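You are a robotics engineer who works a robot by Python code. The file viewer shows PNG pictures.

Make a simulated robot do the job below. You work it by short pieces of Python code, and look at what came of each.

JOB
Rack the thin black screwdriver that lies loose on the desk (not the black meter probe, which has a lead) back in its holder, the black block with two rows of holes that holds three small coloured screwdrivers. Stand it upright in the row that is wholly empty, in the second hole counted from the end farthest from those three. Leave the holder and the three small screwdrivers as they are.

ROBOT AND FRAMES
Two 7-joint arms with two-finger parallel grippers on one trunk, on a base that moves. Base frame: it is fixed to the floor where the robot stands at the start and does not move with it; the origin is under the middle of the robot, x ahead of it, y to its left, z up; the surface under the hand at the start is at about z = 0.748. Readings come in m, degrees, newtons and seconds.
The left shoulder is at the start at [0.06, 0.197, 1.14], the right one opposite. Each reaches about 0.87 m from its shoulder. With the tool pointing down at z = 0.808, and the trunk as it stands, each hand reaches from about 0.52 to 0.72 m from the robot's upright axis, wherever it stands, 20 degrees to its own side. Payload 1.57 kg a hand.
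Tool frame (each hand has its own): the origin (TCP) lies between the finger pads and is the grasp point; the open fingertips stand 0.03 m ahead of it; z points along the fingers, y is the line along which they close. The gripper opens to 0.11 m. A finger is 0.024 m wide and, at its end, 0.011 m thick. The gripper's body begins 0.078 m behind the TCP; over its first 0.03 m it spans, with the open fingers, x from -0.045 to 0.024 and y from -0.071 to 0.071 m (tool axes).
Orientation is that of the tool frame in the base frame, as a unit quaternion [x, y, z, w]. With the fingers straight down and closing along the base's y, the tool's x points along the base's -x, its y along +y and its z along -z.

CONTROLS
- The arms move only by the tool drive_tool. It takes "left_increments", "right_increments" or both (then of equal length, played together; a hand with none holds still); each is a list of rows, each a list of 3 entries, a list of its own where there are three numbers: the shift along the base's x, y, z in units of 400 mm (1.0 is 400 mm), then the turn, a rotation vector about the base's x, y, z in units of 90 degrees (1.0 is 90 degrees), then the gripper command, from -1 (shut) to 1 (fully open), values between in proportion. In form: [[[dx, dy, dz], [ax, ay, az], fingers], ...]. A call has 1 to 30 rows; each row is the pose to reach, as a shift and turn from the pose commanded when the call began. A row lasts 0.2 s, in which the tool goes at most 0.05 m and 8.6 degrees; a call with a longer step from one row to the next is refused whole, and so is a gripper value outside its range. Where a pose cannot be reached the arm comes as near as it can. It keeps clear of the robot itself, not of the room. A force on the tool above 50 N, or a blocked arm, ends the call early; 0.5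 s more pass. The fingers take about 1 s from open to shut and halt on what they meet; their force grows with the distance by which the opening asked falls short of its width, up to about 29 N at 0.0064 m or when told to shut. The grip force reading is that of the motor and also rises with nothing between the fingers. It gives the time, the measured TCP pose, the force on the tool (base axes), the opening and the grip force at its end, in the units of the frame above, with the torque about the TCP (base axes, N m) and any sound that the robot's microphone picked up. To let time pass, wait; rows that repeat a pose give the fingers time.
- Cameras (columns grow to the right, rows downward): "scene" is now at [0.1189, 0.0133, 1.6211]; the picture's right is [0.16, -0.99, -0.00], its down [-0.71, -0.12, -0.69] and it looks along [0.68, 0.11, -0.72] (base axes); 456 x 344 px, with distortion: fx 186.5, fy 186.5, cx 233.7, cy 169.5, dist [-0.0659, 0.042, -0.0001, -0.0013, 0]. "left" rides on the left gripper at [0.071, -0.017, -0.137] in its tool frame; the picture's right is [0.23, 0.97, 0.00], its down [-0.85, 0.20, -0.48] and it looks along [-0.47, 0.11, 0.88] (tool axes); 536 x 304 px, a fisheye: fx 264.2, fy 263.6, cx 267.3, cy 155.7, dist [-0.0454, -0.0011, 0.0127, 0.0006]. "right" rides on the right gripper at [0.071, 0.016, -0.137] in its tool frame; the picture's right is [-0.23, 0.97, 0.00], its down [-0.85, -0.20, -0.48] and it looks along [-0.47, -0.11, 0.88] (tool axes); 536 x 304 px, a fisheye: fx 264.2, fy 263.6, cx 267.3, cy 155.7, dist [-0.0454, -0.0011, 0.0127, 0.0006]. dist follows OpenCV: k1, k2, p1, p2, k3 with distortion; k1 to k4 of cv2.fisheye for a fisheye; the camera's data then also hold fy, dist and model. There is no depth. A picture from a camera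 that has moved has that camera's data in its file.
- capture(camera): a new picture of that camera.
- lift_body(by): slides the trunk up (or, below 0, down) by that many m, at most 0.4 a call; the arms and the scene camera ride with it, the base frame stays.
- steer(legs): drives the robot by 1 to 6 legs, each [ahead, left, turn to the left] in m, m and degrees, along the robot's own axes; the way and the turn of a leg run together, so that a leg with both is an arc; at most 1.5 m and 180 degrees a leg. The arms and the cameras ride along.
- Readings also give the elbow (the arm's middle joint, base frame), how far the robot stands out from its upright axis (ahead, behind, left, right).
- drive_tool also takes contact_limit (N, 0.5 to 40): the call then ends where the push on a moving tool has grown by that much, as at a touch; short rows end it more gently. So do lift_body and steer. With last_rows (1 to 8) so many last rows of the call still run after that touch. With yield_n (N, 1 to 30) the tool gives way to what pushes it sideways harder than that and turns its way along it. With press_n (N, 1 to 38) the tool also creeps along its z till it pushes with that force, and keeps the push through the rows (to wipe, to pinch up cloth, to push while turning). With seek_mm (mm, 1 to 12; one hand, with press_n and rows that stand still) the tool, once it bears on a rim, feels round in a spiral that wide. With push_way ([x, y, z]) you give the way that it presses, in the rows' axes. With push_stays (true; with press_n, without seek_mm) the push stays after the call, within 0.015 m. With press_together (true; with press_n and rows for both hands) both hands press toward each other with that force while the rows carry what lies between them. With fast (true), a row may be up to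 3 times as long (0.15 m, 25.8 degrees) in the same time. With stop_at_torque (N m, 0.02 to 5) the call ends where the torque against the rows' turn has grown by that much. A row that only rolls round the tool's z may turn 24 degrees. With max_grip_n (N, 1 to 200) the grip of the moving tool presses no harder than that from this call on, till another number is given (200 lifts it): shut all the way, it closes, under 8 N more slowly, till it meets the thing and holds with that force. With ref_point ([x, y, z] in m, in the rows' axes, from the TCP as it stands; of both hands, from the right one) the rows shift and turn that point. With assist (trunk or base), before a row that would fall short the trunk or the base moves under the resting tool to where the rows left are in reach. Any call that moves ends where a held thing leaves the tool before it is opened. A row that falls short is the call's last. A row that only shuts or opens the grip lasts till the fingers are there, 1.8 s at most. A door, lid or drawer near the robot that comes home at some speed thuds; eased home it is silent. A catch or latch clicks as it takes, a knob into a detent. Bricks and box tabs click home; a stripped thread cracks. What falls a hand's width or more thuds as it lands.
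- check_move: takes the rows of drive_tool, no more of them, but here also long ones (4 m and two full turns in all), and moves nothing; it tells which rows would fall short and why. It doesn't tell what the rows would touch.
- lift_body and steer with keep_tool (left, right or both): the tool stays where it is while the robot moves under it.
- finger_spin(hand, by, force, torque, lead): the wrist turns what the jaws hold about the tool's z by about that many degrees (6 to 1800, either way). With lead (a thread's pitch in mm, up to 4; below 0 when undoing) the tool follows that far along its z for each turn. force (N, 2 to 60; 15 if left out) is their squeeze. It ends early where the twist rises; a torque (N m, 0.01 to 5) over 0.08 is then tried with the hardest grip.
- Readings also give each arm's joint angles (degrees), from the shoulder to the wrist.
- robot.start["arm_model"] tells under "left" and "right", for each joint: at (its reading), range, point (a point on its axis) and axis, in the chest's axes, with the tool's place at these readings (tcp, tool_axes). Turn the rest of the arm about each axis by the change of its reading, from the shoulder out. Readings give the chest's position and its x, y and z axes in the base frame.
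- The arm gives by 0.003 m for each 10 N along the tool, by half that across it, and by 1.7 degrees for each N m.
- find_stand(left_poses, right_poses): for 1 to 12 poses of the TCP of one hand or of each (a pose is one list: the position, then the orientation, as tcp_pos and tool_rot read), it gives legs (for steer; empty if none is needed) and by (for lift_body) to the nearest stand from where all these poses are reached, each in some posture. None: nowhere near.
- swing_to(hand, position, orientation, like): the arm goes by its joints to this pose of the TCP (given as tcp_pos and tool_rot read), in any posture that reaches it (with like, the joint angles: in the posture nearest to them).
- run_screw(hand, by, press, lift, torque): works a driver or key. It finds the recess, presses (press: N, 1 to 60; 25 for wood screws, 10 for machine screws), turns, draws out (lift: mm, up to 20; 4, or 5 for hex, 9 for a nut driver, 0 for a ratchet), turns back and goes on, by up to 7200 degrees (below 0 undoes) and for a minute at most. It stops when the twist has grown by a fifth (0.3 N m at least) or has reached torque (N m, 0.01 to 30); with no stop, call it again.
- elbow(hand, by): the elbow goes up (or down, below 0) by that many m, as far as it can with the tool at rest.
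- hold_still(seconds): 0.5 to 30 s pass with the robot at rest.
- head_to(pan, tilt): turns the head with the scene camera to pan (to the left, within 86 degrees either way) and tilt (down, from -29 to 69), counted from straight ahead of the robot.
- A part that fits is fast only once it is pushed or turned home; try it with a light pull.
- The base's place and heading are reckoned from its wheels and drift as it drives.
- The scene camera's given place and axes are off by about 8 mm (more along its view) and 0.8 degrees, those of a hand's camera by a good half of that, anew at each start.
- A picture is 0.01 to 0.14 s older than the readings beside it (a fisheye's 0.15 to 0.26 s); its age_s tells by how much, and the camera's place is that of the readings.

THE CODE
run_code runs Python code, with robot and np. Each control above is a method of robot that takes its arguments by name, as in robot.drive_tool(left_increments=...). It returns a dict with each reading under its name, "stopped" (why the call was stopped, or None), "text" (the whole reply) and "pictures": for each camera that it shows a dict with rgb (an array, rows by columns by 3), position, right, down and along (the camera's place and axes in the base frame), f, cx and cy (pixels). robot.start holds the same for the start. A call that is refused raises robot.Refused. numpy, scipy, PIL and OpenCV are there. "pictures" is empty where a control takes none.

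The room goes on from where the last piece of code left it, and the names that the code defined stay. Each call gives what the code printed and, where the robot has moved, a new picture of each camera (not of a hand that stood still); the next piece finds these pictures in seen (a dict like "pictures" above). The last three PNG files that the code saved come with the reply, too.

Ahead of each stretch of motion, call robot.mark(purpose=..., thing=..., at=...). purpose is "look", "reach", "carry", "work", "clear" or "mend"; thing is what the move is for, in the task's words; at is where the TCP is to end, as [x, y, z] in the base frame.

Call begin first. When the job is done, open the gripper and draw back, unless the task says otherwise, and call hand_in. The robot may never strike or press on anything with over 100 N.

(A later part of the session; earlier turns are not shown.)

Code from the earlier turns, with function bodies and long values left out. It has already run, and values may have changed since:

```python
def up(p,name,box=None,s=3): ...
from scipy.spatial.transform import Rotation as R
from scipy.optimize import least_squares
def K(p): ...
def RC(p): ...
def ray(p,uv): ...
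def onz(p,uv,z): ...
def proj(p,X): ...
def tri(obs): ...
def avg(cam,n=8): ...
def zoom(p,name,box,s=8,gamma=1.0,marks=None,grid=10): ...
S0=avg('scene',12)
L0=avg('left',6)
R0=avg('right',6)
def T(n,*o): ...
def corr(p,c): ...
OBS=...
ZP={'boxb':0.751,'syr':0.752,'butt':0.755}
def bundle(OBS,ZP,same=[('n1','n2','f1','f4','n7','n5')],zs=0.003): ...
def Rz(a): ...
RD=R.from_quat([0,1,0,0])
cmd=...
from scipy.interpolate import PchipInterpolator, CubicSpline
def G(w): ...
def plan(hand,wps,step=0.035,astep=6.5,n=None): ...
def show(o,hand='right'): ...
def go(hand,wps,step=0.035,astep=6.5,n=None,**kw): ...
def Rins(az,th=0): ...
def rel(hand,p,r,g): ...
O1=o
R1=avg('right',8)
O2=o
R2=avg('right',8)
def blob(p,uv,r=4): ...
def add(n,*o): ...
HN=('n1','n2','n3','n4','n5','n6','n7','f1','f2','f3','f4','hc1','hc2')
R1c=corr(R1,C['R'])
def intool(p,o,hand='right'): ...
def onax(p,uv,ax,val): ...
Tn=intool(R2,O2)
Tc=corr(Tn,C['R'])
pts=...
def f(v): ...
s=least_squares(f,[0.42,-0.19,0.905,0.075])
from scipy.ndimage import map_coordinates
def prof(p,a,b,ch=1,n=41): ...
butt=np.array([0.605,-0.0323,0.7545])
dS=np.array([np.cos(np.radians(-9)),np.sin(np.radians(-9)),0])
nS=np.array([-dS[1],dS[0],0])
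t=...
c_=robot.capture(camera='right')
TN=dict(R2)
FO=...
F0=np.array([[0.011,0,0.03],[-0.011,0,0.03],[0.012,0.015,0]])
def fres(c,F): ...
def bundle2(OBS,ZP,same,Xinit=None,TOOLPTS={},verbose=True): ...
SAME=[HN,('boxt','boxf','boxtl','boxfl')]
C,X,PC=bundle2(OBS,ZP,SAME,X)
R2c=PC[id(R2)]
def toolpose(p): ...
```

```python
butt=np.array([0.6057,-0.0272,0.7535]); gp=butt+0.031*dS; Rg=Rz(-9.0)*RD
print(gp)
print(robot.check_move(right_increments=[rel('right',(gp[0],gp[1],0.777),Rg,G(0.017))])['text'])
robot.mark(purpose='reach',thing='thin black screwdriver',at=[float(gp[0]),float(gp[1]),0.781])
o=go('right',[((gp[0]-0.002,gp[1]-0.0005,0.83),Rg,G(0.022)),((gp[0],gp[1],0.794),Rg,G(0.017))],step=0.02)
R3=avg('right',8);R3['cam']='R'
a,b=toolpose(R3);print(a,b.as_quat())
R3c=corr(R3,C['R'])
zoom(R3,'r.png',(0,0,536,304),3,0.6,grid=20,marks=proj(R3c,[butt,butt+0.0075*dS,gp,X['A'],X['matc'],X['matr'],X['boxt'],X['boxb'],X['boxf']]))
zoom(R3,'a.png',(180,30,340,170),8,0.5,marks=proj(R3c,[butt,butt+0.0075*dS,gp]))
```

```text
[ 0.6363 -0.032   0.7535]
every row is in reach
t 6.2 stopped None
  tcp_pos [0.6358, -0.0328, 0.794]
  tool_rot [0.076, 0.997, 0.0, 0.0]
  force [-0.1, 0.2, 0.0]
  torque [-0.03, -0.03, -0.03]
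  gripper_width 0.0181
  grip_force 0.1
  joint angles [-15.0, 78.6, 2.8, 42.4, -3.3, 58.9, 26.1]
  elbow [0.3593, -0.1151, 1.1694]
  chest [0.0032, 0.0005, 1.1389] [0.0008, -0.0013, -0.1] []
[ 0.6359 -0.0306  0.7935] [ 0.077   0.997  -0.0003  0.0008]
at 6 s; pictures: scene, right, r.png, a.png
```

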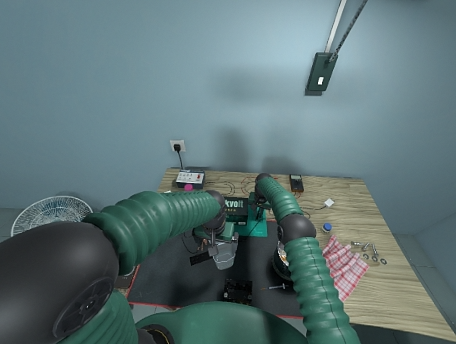

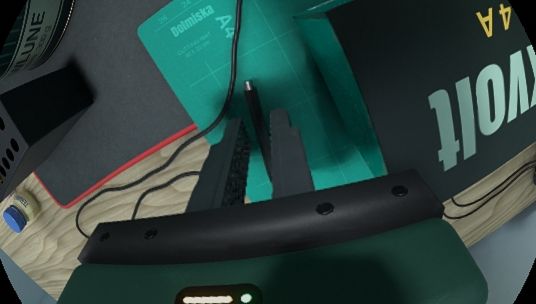

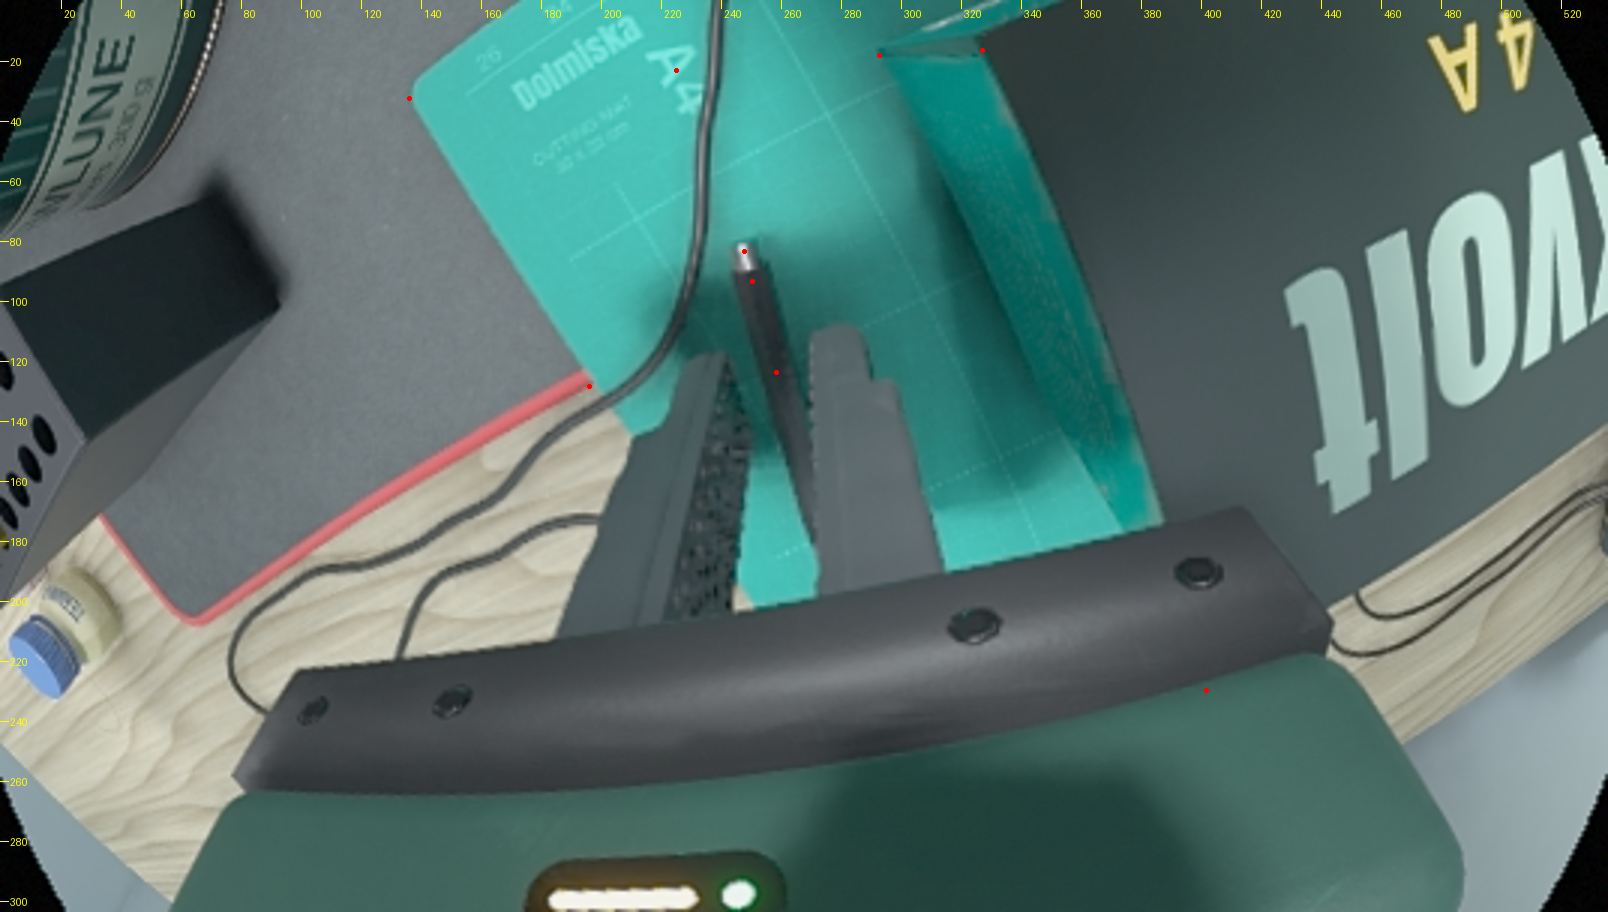

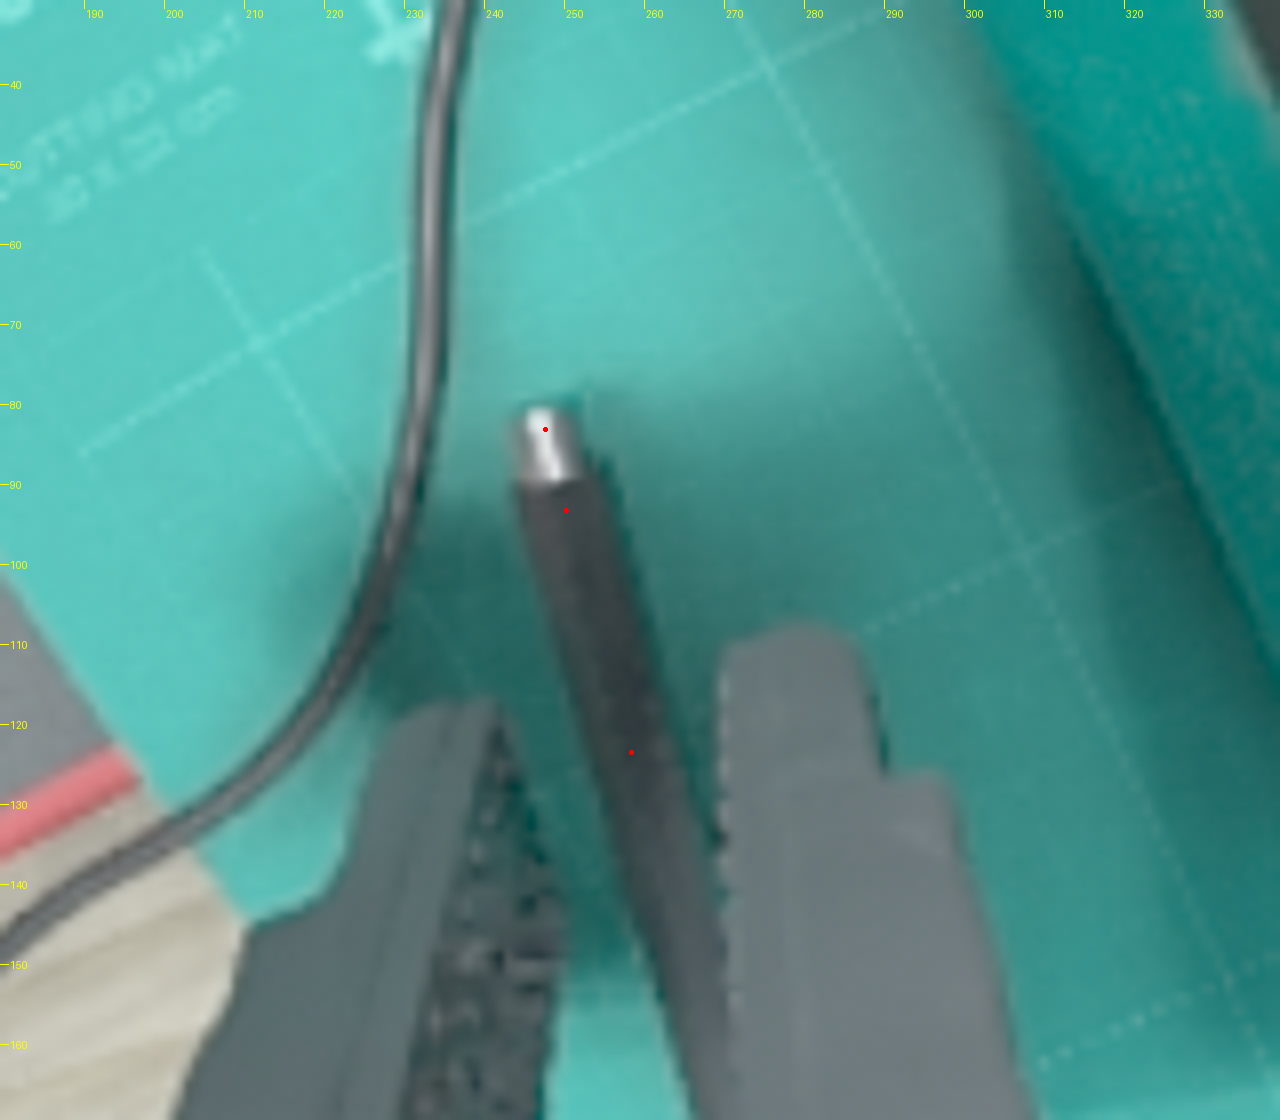

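```python
Tc=corr(TN,C['R'])
print(onax(Tc,[(247.3,80.5),(249.8,90.5),(257.8,123),(264.5,150)],2,0.0405))
print('cable edge',onax(Tc,[(231,98),(227.5,108),(222,118),(214,126)],2,0.0425))
print(proj(Tc,[[0.0107,-0.0205,0.044],[0.0107,-0.009,0.044],[0.0107,0.009,0.044]]))
```

```text
[[ 0.0323 -0.0011  0.0405]
 [ 0.0249 -0.0012  0.0405]
 [-0.0001 -0.0018  0.0405]
 [-0.0228 -0.0022  0.0405]]
cable edge [[ 0.0223 -0.0159  0.0425]
 [ 0.0157 -0.0204  0.0425]
 [ 0.0092 -0.0266  0.0425]
 [ 0.0046 -0.0344  0.0425]]
[[229.5856 113.5712]
 [244.6616 109.9801]
 [268.8698 104.4896]]
at 6 s; pictures: none, as the robot has not moved
```

```python
def rows_go(hand,poses,**kw):
    o=robot.drive_tool(**{hand+'_increments':[rel(hand,*w) for w in poses]},**kw)
    if o['stopped']: cmd[hand]=[np.array(o[hand+'_tcp_pos']),R.from_quat(o[hand+'_tool_rot']),poses[-1][2]]
    else: cmd[hand]=[np.array(poses[-1][0],float),poses[-1][1],poses[-1][2]]
    show(o,hand); return o
g2=gp-0.0012*nS; Rg=Rz(-9.7)*RD
o=rows_go('right',[((g2[0],g2[1],z),Rg,G(0.017)) for z in [0.790,0.786,0.7835,0.782,0.781,0.780,0.779,0.778,0.777,0.776]],contact_limit=2.5)
print(o['text'])
```

```text
t 8.0 stopped stopped in row 6 (right hand): the force on the tool changed by as much as was asked; the commanded pose now lies on the row's line, as far along as the tool got
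  tcp_pos [0.6358, -0.0337, 0.7821]
  tool_rot [0.084, 0.996, -0.002, 0.001]
  force [0.3, -0.6, -0.3]
  torque [-0.02, -0.02, 0.0]
  gripper_width 0.0181
  grip_force 0.1
  joint angles [-15.0, 80.4, 2.6, 40.7, -3.1, 58.7, 26.6]
  elbow [0.3616, -0.1161, 1.1588]
  chest [0.003, 0.0005, 1.1389] [0.0008, -0.0013, -0.1] []
time_s: 8.0
left_tcp_pos: [0.367, 0.109, 0.9918]
left_tool_rot: [0.0, 1.0, 0.001, 0.0]
left_force: [-0.5, 0.6, 0.7]
left_torque: [0.01, -0.01, 0.01]
left_gripper_width: 0.1101
left_grip_force: 0.0
left_joint angles: [-17.1, 8.7, -0.8, 129.2, 0.1, 42.1, 16.2]
left_elbow: [0.1381, 0.1731, 1.4431]
right_tcp_pos: [0.6358, -0.0337, 0.7821]
right_tool_rot: [0.084, 0.996, -0.002, 0.001]
right_force: [0.3, -0.6, -0.3]
right_torque: [-0.02, -0.02, 0.0]
right_gripper_width: 0.0181
right_grip_force: 0.1
right_joint angles: [-15.0, 80.4, 2.6, 40.7, -3.1, 58.7, 26.6]
right_elbow: [0.3616, -0.1161, 1.1588]
right joints allow a turn about the tool's z of: [150.0, -210.0]
trunk travel left (down, up): [-0.635, 0.355]
robot x, y, heading: [0.0008, -0.0013, -0.1]
stands out: [0.684, 0.313, 0.302, 0.298]
chest position: [0.003, 0.0005, 1.1389]
chest axes: [[1.0, 0.0, -0.0024], [0.0, 1.0, -0.0003], [0.0024, 0.0003, 1.0]]
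head pan, tilt: [9.2, 46.1]
stopped in row 6 (right hand): the force on the tool changed by as much as was asked; the commanded pose now lies on the row's line, as far along as the tool got
at 8 s; pictures: scene, right
```

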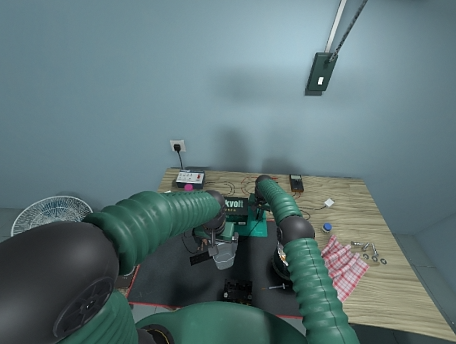

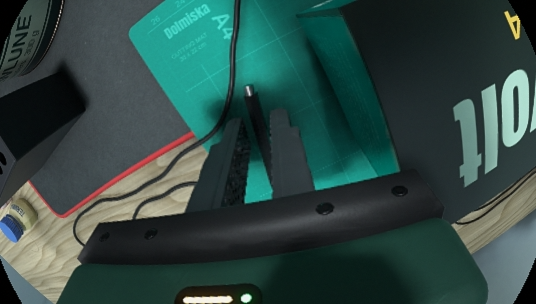

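```python
R4=avg('right',10);R4['cam']='R'
a,b=toolpose(R4);print(a,b.as_quat())
zoom(R4,'a.png',(170,0,370,170),8,0.5)
for h in [0.040,0.042,0.044]:
    q=onax(Tc,[(211.3,72.3),(275.5,38.3),(307,98.5)],2,h); print(h,np.linalg.norm(np.diff(q,axis=0),axis=1))
print(onz(R2c,[(239.8,68.5),(284.5,45.5),(305.5,88)],0.751))
```

```text
[ 0.6358 -0.0325  0.7834] [ 0.0832  0.9965 -0.0005  0.0003]
0.04 [0.0493 0.0478]
0.042 [0.0498 0.0483]
0.044 [0.0504 0.0489]
[[ 0.591  -0.0492  0.751 ]
 [ 0.5852  0.0023  0.751 ]
 [ 0.6358  0.007   0.751 ]]
at 8 s; pictures: a.png
```

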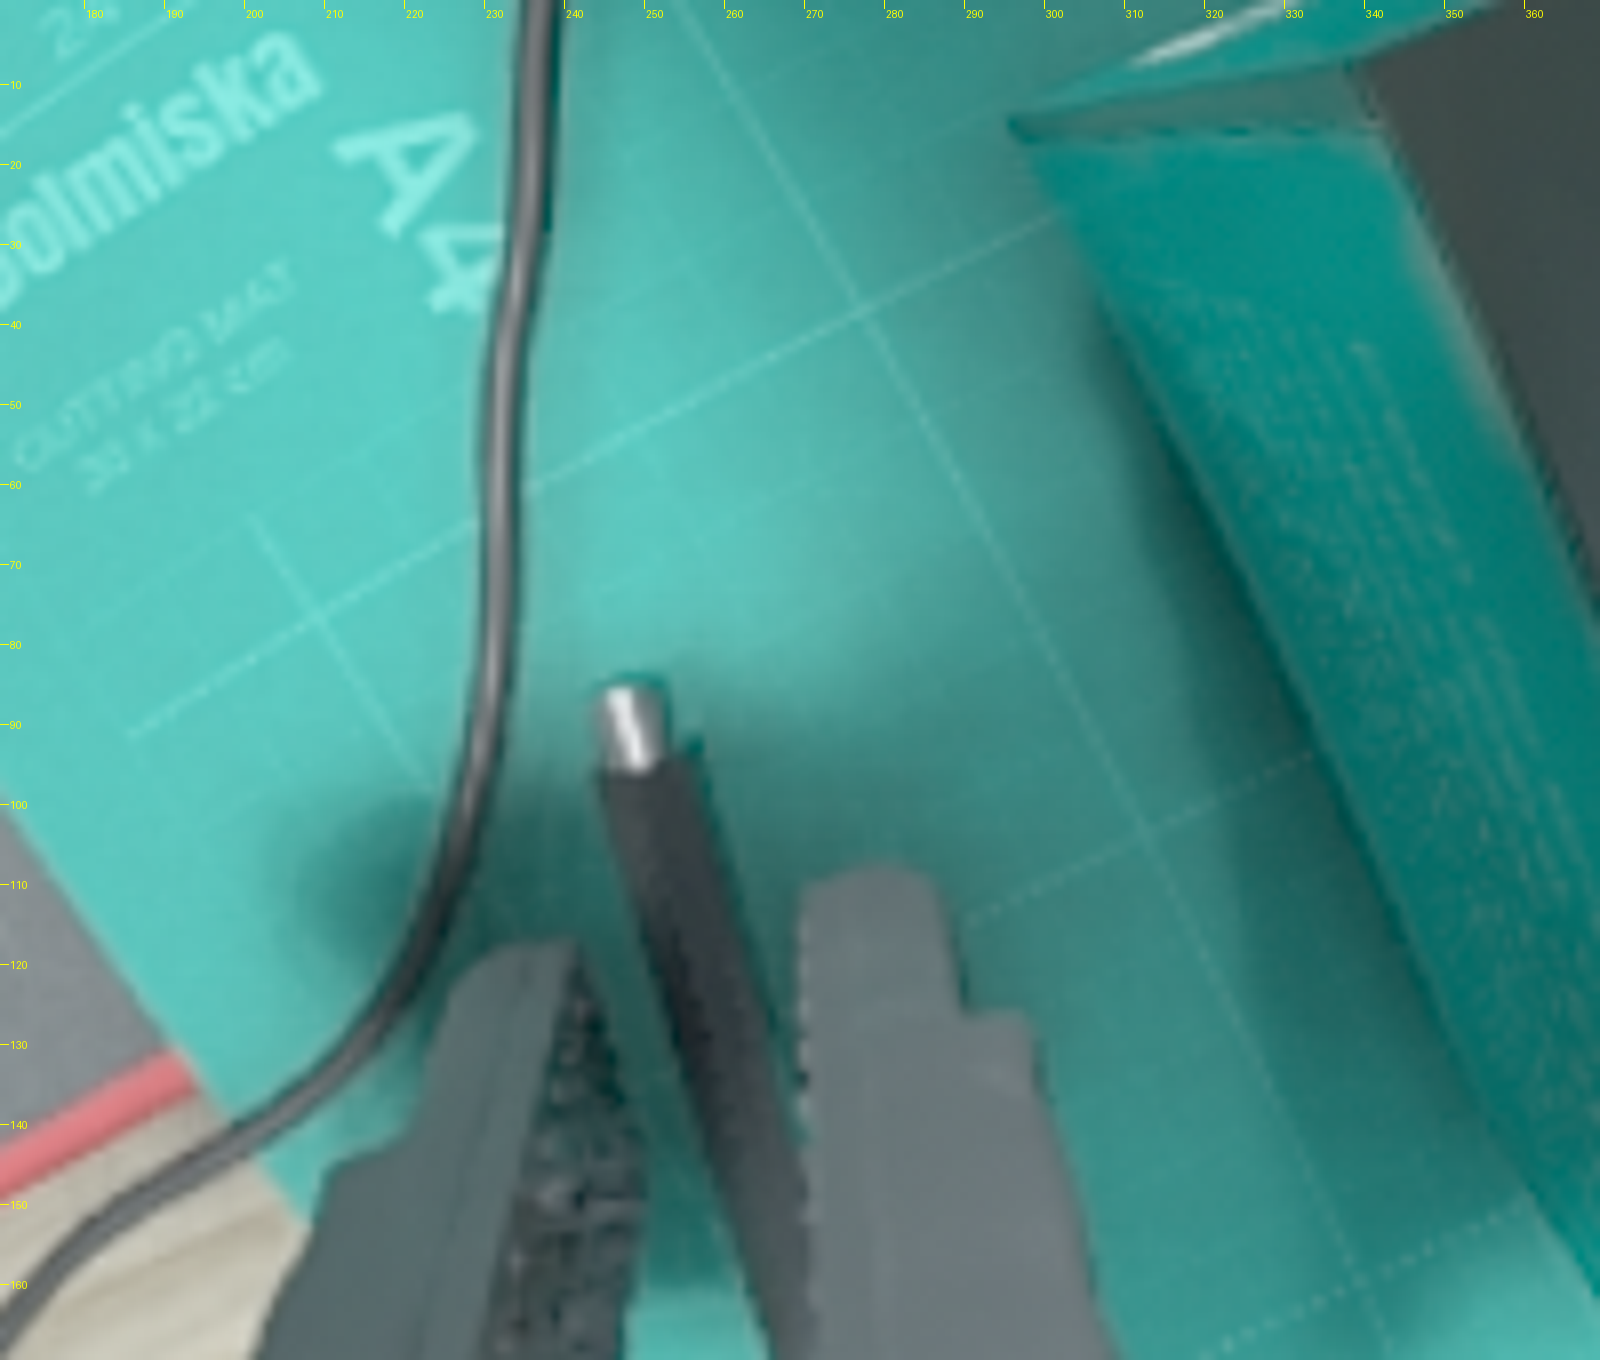

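```python
gpix=[(209.2,77),(277.3,38.3),(312.5,103.3),(339.3,159.3)]
for h in [0.030,0.032,0.034]:
    q=onax(Tc,gpix,2,h); print(h,np.linalg.norm(np.diff(q,axis=0),axis=1))
print(onax(Tc,[(247.7,84.7),(250,96),(256.5,120),(265,152)],2,0.0265))
add('g1',(R2,(239.8,68.5)),(R3,(211.3,72.3)),(R4,gpix[0]))
add('g2',(R2,(284.5,45.5)),(R3,(275.5,38.3)),(R4,gpix[1]))
add('g3',(R2,(305.5,88)),(R3,(307,98.5)),(R4,gpix[2]))
add('boxb',(R4,(295,14.7)),(R3,(292,15.5)))
add('cap',(R3,(248,85)),(R4,(248.7,90.3)))
add('matr',(R3,(197.2,126.8)),(R4,(194.3,135)))
add('hb2',(R3,(93,101.5)))
add('hc2',(R3,(28,146)))
add('jar',(R3,(11.5,219.5)))
import inspect
def bundle2(OBS,ZP,same,Xinit=None,verbose=True,pn=(.0007,.002),extra=None,x_extra=np.zeros(0)):
    names=list(OBS); X0=np.array([Xinit[n] if Xinit and n in Xinit else tri(OBS[n])[0] for n in names])
    pics={}
    for n in names:
        for p,uv in OBS[n]: pics.setdefault(id(p),[p,[],[]]); pics[id(p)][1].append(names.index(n)); pics[id(p)][2].append(uv)
    pl=list(pics.values()); m=len(pl)
    ci={'S':0,'L':1,'R':2}
    sig=np.array([[.005,.005,.008]+[.009]*3,[.003,.003,.005]+[.006]*3,[.003,.003,.005]+[.006]*3]); ps=np.array([pn[0]]*3+[pn[1]]*3)
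    def un(v): return v[:18].reshape(3,6),v[18:27].reshape(3,3),v[27:27+6*m].reshape(m,6),v[27+6*m:].reshape(-1,3)
    def f(v):
        c,F,E,X=un(v); r=[(c/sig).ravel(),(E/ps).ravel(),fres(c[2],F)]
        for (p,idx,uv),e in zip(pl,E):
            d=(proj(corr(p,c[ci[p['cam']]]+e),X[idx])-np.array(uv,float)).ravel()/0.4
            r.append(np.sign(d)*np.sqrt(2*(np.sqrt(1+d*d)-1)))
        r.append([(X[names.index(n),2]-z)/0.003 for n,z in ZP.items()])
        for g in same:
            z=np.array([X[names.index(n),2] for n in g]); r.append((z-z.mean())/0.0003)
        return np.concatenate(r)
    s=least_squares(f,np.r_[np.zeros(18),F0.ravel(),np.zeros(6*m),X0.ravel()],x_scale=0.01,max_nfev=40)
    c,F,E,X=un(s.x); X=dict(zip(names,X)); print(c,F,E,fres(c[2],F).round(1),s.cost,sep='\n')
    PC={id(p):corr(p,c[ci[p['cam']]]+e) for (p,_,_),e in zip(pl,E)}
    for n in names:
        if verbose is True or (verbose and n in verbose): print(n,X[n],[(proj(PC[id(p)],X[n])-uv).round(1).tolist() for p,uv in OBS[n]])
    return dict(zip('SLR',c)),X,PC
SAME=[HN,('boxt','boxf','boxtl','boxfl'),('g1','g2','g3','A','matc','boxb')]
C,X,PC=bundle2(OBS,ZP,SAME,X,verbose=['g1','g2','g3','cap','n2','boxt','boxb','ytop','jar','hb2','hc2'])
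```

```text
0.03 [0.0504 0.0493 0.0492]
0.032 [0.051  0.0499 0.0498]
0.034 [0.0516 0.0505 0.0504]
[[ 0.0323  0.0002  0.0265]
 [ 0.0246 -0.0003  0.0265]
 [ 0.0075 -0.0003  0.0265]
 [-0.0173 -0.0004  0.0265]]
[[-0.001  -0.0008 -0.003   0.0032  0.0046 -0.0075]
 [ 0.0026 -0.0003  0.0021  0.0023  0.0095  0.0061]
 [ 0.0056  0.003   0.0007 -0.0011 -0.001  -0.0004]]
[[ 0.0107  0.0006  0.0295]
 [-0.0107  0.0006  0.0295]
 [ 0.0109  0.0158 -0.0066]]
[[ 0.0001 -0.      0.      0.0003  0.0011  0.0007]
 [-0.0001 -0.0001 -0.0002  0.0007  0.0009  0.0002]
 [-0.     -0.     -0.      0.0002  0.0002 -0.0004]
 [ 0.0001  0.0001  0.0004 -0.0007 -0.0009  0.0016]
 [-0.0003 -0.0008  0.0003  0.0018  0.0003 -0.0018]
 [ 0.     -0.0003  0.0008  0.0003  0.0001  0.0008]
 [ 0.0002  0.0012 -0.0013 -0.002  -0.0009 -0.0015]]
[-0.4  0.5  0.3 -0.9  0.8  0.  -1.4 -0.5  0.3  0.9  0.9 -0.9 -0.1  0.5
 -0.6  0.4 -1.   0.4  1.2  1.5  0.7 -0.4 -0.7 -0.6 -0.1 -1.8  0.9 -0.8
 -0.2  0.6 -0.3  1.2  0.1  0.   0.2 -0.   1.3]
61.70625890723857
boxb [0.5734 0.018  0.7509] [[-0.2, 0.3], [-0.0, 0.0], [0.0, -0.2], [-0.3, -0.2], [0.2, -0.1], [-0.1, 0.1], [0.1, 0.1]]
boxt [0.5754 0.0184 0.8506] [[-0.2, 0.2], [-0.4, 0.4], [-0.1, 0.4], [0.1, -0.3]]
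n2 [ 0.5373 -0.1886  0.8334] [[0.2, 0.1], [-0.1, -0.0], [0.0, 0.0], [0.1, -0.0]]
ytop [ 0.5604 -0.2272  0.889 ] [[0.0, 0.2], [-0.4, 0.5], [-0.1, -0.3], [0.2, 0.0]]
hc2 [ 0.5616 -0.1573  0.8331] [[0.3, 0.2], [-0.4, -0.0], [0.2, 1.4], [-0.3, -0.1]]
hb2 [ 0.5616 -0.1589  0.7465] [[-0.4, -0.0], [0.2, 0.1], [0.1, 0.0]]
cap [ 0.6076 -0.0278  0.7563] [[0.0, -0.4], [0.3, 0.1], [-0.1, -0.1], [-0.0, 0.2], [-0.1, -0.1]]
jar [ 0.609  -0.3743  0.7946] [[0.2, -0.5], [0.3, -0.4], [-0.0, -0.4], [-0.0, 0.9]]
g1 [ 0.5895 -0.0488  0.7508] [[0.1, -0.2], [-0.0, 0.2], [-0.0, -0.0]]
g2 [0.584  0.0019 0.7508] [[-0.5, 0.3], [0.0, -0.8], [0.2, 0.2]]
g3 [0.6335 0.0071 0.7508] [[-0.3, -0.8], [0.5, 0.1], [-0.2, 0.2]]
at 8 s; pictures: none, as the robot has not moved
```

```python
o=robot.drive_tool(right_increments=[[[0,0,0],[0,0,0],-1.0]],max_grip_n=20); show(o); cmd['right'][2]=-1.0
OG=o
R5=avg('right',8);R5['cam']='R'
zoom(R5,'a.png',(200,50,330,170),10,0.5)
```

```text
t 8.8 stopped None
  tcp_pos [0.6362, -0.0333, 0.782]
  tool_rot [0.083, 0.997, -0.002, -0.001]
  force [0.3, -0.4, 0.0]
  torque [0.01, -0.02, -0.02]
  gripper_width 0.0084
  grip_force 20.0
  joint angles [-15.0, 80.8, 2.6, 39.9, -3.1, 59.3, 26.6]
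  elbow [0.3631, -0.113, 1.1559]
  chest [0.0032, 0.0005, 1.1389] [0.0008, -0.0013, -0.1] []
at 9 s; pictures: scene, right, a.png
```

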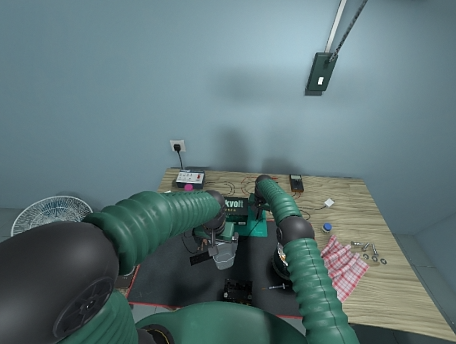

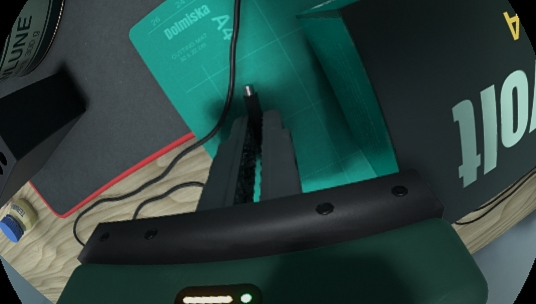

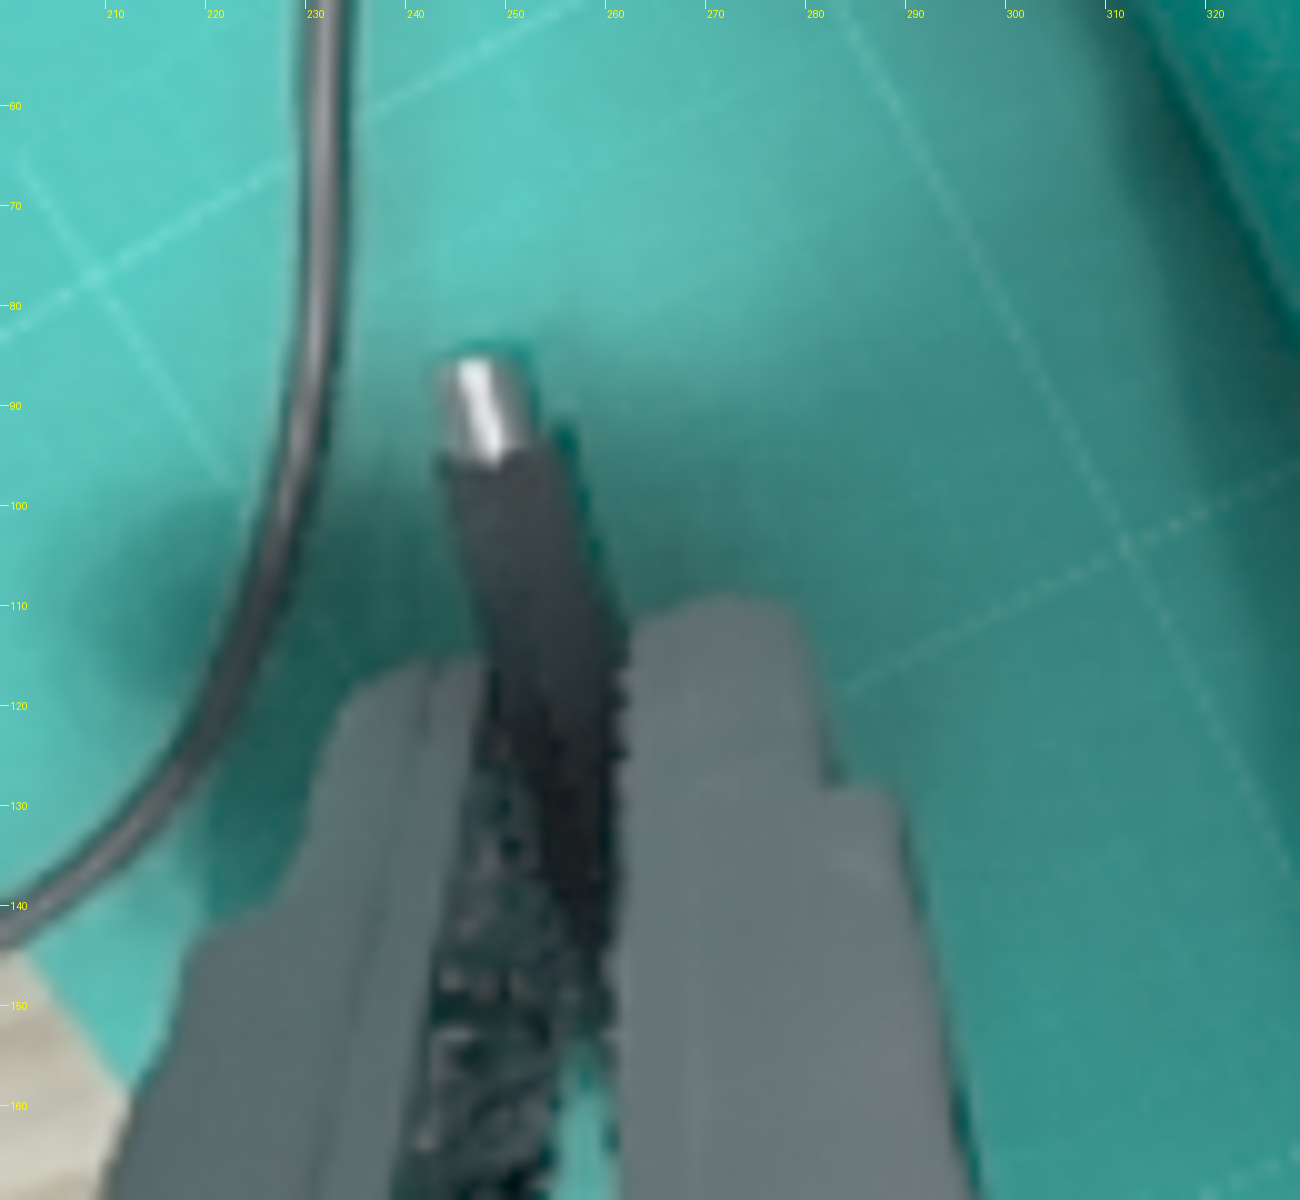

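```python
Tc=corr(TN,C['R'])
print('rail',onax(Tc,[(99,223),(414,168)],2,-0.078),'green',onax(Tc,[(80,265),(440,218),(488,290)],0,0.024))
GP=np.array([0,0,0.0268]); TIP=np.array([-0.092,0,0.0268]); BUT=np.array([0.032,0,0.0268])
hole=X['n2'].copy(); AZ=75.0; RI=Rins(AZ)
def ss(x): x=np.clip(x,0,1); return x*x*(3-2*x)
def tz(x,a=0.2):
    x=np.clip(x,0,1); v=1/(1-a)
    return np.where(x<a,v*x*x/(2*a),np.where(x>1-a,1-v*(1-x)**2/(2*a),v*(x-a/2)))
N=28; k=np.arange(1,N+1)
g0=cmd['right'][0]+cmd['right'][1].apply(GP); g1=hole+[0,0,0.092+0.013]
psi=-9.6+(AZ-180+9.6)*tz((k-3)/18); phi=90*tz((k-6)/19)
gx=g0[0]+(g1[0]-g0[0])*ss((k-3)/13); gy=g0[1]+(g1[1]-g0[1])*ss((k-2.5)/23)
gz=PchipInterpolator([0,1,3,6,10,16,22,28],[g0[2],g0[2]+0.012,g0[2]+0.07,0.905,0.955,0.975,0.975,g1[2]])(k)
path=[]
corn=np.array([[x,y,z] for x in(-0.045,0.024) for y in(-0.071,0,0.071) for z in(-0.078,-0.14)]+[[0.09,0.016,-0.12]])
def clear(Pt):
    out={}
    out['bin']=np.min(np.hypot(np.maximum(np.linalg.norm(Pt[:,:2]-[0.425,-0.186],axis=1)-0.076,0),np.maximum(Pt[:,2]-0.904,0)))
    q=Rz(-6).apply(Pt-[0.5745,0.017,0.851]); out['box']=np.min(np.linalg.norm(q-np.clip(q,[0,0,-.1],[.102,.2,0]),axis=1))
    q=Rz(-8.3).apply(Pt-hole); out['holder']=np.min(np.linalg.norm(q-np.clip(q,[-.013,-.087,-.1],[.032,.029,0]),axis=1))
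    out['three']=np.min(np.linalg.norm(q-np.clip(q,[.013,-.076,0],[.025,-.037,.06]),axis=1))
    return {a:round(float(b),3) for a,b in out.items()}
sd=np.linspace(BUT,TIP,12); fing=np.array([[x,s*(0.016 if z>-0.006 else 0.02),z] for x in(-.012,.012) for s in(-1,1) for z in np.linspace(-0.07,0.03,12)])
pp,pr=cmd['right'][:2]
for i in range(N):
    r=Rz(psi[i])*R.from_euler('y',phi[i],degrees=True)*RD; p=np.array([gx[i],gy[i],gz[i]])-r.apply(GP); path.append((p,r,-1.0))
    print(i+1,p,'step %.3f %.1f'%(np.linalg.norm(p-pp),np.degrees((r*pr.inv()).magnitude())),'reach %.3f'%np.linalg.norm(p+r.apply([0,0,-0.243])-[0.061,-0.197,1.14]),clear(p+r.apply(np.r_[corn,sd,fing]))); pp,pr=p,r
print((r*RI.inv()).magnitude())
pend=hole+[0,0,0.016]-RI.apply(GP); print(pend,clear(pend+RI.apply(np.r_[corn,fing])))
print(robot.check_move(right_increments=[rel('right',*w) for w in path+[(pend,RI,-1.0)]])['text'])
```

```text
rail [[ 0.0211 -0.0555 -0.078 ]
 [ 0.0209  0.0556 -0.078 ]] green [[ 0.024  -0.0472 -0.1023]
 [ 0.024   0.0504 -0.1026]
 [ 0.024   0.0513 -0.1238]]
1 [ 0.6358 -0.0338  0.7941] step 0.012 0.3 reach 0.606 {'bin': 0.119, 'box': 0.021, 'holder': 0.076, 'three': 0.126}
2 [ 0.6358 -0.0338  0.8202] step 0.026 0.0 reach 0.602 {'bin': 0.119, 'box': 0.034, 'holder': 0.092, 'three': 0.126}
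3 [ 0.6358 -0.034   0.8521] step 0.032 0.0 reach 0.599 {'bin': 0.122, 'box': 0.035, 'holder': 0.117, 'three': 0.131}
4 [ 0.6342 -0.0357  0.8813] step 0.029 0.9 reach 0.596 {'bin': 0.129, 'box': 0.04, 'holder': 0.121, 'three': 0.141}
5 [ 0.6296 -0.0389  0.9096] step 0.029 2.8 reach 0.590 {'bin': 0.137, 'box': 0.051, 'holder': 0.124, 'three': 0.154}
6 [ 0.6225 -0.0435  0.9318] step 0.024 4.6 reach 0.583 {'bin': 0.144, 'box': 0.068, 'holder': 0.128, 'three': 0.166}
7 [ 0.6139 -0.0494  0.9483] step 0.020 6.3 reach 0.577 {'bin': 0.138, 'box': 0.084, 'holder': 0.132, 'three': 0.163}
8 [ 0.6046 -0.0569  0.9627] step 0.019 7.0 reach 0.574 {'bin': 0.129, 'box': 0.099, 'holder': 0.133, 'three': 0.155}
9 [ 0.5948 -0.0659  0.974 ] step 0.017 7.7 reach 0.574 {'bin': 0.12, 'box': 0.113, 'holder': 0.133, 'three': 0.147}
10 [ 0.585  -0.0765  0.9812] step 0.016 8.6 reach 0.573 {'bin': 0.111, 'box': 0.125, 'holder': 0.13, 'three': 0.124}
11 [ 0.5751 -0.0881  0.9857] step 0.016 8.9 reach 0.570 {'bin': 0.101, 'box': 0.135, 'holder': 0.115, 'three': 0.1}
12 [ 0.5655 -0.1005  0.9895] step 0.016 8.9 reach 0.563 {'bin': 0.09, 'box': 0.147, 'holder': 0.102, 'three': 0.078}
13 [ 0.5565 -0.1132  0.9923] step 0.016 8.9 reach 0.553 {'bin': 0.081, 'box': 0.158, 'holder': 0.091, 'three': 0.06}
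14 [ 0.5488 -0.1261  0.9939] step 0.015 8.9 reach 0.542 {'bin': 0.068, 'box': 0.17, 'holder': 0.085, 'three': 0.047}
15 [ 0.5429 -0.1388  0.9942] step 0.014 8.9 reach 0.529 {'bin': 0.054, 'box': 0.18, 'holder': 0.079, 'three': 0.04}
16 [ 0.5394 -0.151   0.9929] step 0.013 8.9 reach 0.516 {'bin': 0.043, 'box': 0.19, 'holder': 0.073, 'three': 0.036}
17 [ 0.5371 -0.1625  0.9908] step 0.012 8.9 reach 0.501 {'bin': 0.036, 'box': 0.199, 'holder': 0.067, 'three': 0.035}
18 [ 0.5346 -0.173   0.9885] step 0.011 8.6 reach 0.486 {'bin': 0.031, 'box': 0.206, 'holder': 0.062, 'three': 0.036}
19 [ 0.5325 -0.1825  0.986 ] step 0.010 7.5 reach 0.477 {'bin': 0.029, 'box': 0.214, 'holder': 0.058, 'three': 0.038}
20 [ 0.5311 -0.191   0.9834] step 0.009 6.5 reach 0.475 {'bin': 0.03, 'box': 0.217, 'holder': 0.054, 'three': 0.038}
21 [ 0.5305 -0.1984  0.9808] step 0.008 6.0 reach 0.481 {'bin': 0.031, 'box': 0.216, 'holder': 0.052, 'three': 0.039}
22 [ 0.5304 -0.2046  0.9783] step 0.007 5.4 reach 0.491 {'bin': 0.033, 'box': 0.213, 'holder': 0.05, 'three': 0.04}
23 [ 0.5303 -0.2094  0.975 ] step 0.006 3.9 reach 0.499 {'bin': 0.031, 'box': 0.211, 'holder': 0.048, 'three': 0.04}
24 [ 0.5303 -0.2126  0.9699] step 0.006 2.3 reach 0.506 {'bin': 0.024, 'box': 0.21, 'holder': 0.044, 'three': 0.04}
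25 [ 0.5303 -0.2143  0.9636] step 0.007 0.8 reach 0.510 {'bin': 0.018, 'box': 0.21, 'holder': 0.038, 'three': 0.039}
26 [ 0.5303 -0.2145  0.956 ] step 0.008 0.0 reach 0.512 {'bin': 0.013, 'box': 0.209, 'holder': 0.031, 'three': 0.039}
27 [ 0.5303 -0.2145  0.9475] step 0.009 0.0 reach 0.516 {'bin': 0.011, 'box': 0.209, 'holder': 0.022, 'three': 0.039}
28 [ 0.5303 -0.2145  0.9384] step 0.009 0.0 reach 0.519 {'bin': 0.011, 'box': 0.209, 'holder': 0.013, 'three': 0.034}
2.482534153247273e-16
[ 0.5303 -0.2145  0.8494] {'bin': 0.011, 'box': 0.205, 'holder': 0.004, 'three': 0.008}
every row is in reach
at 9 s; pictures: scene
```

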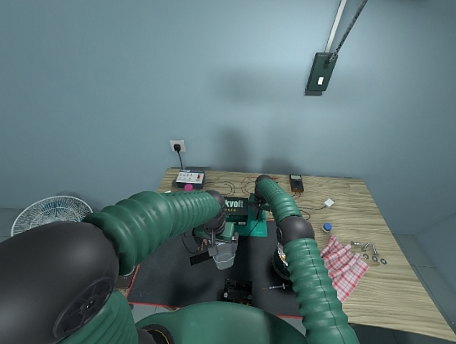

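```python
N=30; k=np.arange(1,N+1)
psi=-9.6+(AZ-180+9.6)*tz((k-3)/20,0.17); phi=90*tz((k-6)/21,0.17)
gx=g0[0]+(g1[0]-g0[0])*ss((k-3)/16); gy=g0[1]+(g1[1]-g0[1])*ss((k-2.5)/25)
gz=PchipInterpolator([0,1,3,6,10,17,23,30],[g0[2],g0[2]+0.012,g0[2]+0.07,0.90,0.945,0.97,0.968,g1[2]])(k)
path=[];pp,pr=cmd['right'][:2];mx=0;cl=[]
for i in range(N):
    r=Rz(psi[i])*R.from_euler('y',phi[i],degrees=True)*RD; p=np.array([gx[i],gy[i],gz[i]])-r.apply(GP); path.append((p,r,-1.0))
    mx=max(mx,np.degrees((r*pr.inv()).magnitude())); cl.append(min(clear(p+r.apply(np.r_[corn,sd,fing])).values())); pp,pr=p,r
print(mx,cl)
assert mx<8.5 and min(cl)>0.01
robot.mark(purpose='carry',thing='thin black screwdriver',at=[float(pend[0]),float(pend[1]),0.858])
o=rows_go('right',path)
R6=avg('right',8);R6['cam']='R';L6=avg('left',16);L6['cam']='L';S6=avg('scene',12);S6['cam']='S'
a,b=toolpose(R6);print(a,b.as_quat(),RI.as_quat())
zoom(R6,'r.png',(0,0,536,304),3,0.7,grid=20)
zoom(L6,'l.png',(0,140,110,230),14,0.6)
zoom(S6,'s.png',(260,195,370,285),12,0.7)
```

```text
7.724464906501322 [0.021, 0.034, 0.035, 0.04, 0.049, 0.064, 0.078, 0.091, 0.104, 0.114, 0.112, 0.099, 0.079, 0.062, 0.047, 0.038, 0.034, 0.032, 0.034, 0.031, 0.03, 0.03, 0.032, 0.031, 0.022, 0.016, 0.013, 0.011, 0.011, 0.011]
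t 15.6 stopped None
  tcp_pos [0.5288, -0.2162, 0.9379]
  tool_rot [0.563, 0.428, 0.562, -0.429]
  force [0.3, 0.3, -0.9]
  torque [0.03, 0.01, -0.03]
  gripper_width 0.0084
  grip_force 19.5
  joint angles [44.0, 73.7, 17.1, 81.9, 61.7, 86.3, 29.4]
  elbow [0.2889, -0.4033, 1.1976]
  chest [0.0025, -0.0007, 1.1384] [0.0008, -0.0013, -0.1] []
[ 0.5299 -0.2149  0.9387] [ 0.5625  0.4277  0.5625 -0.4293] [ 0.561   0.4305  0.561  -0.4305]
at 16 s; pictures: scene, right, r.png, l.png, s.png
```

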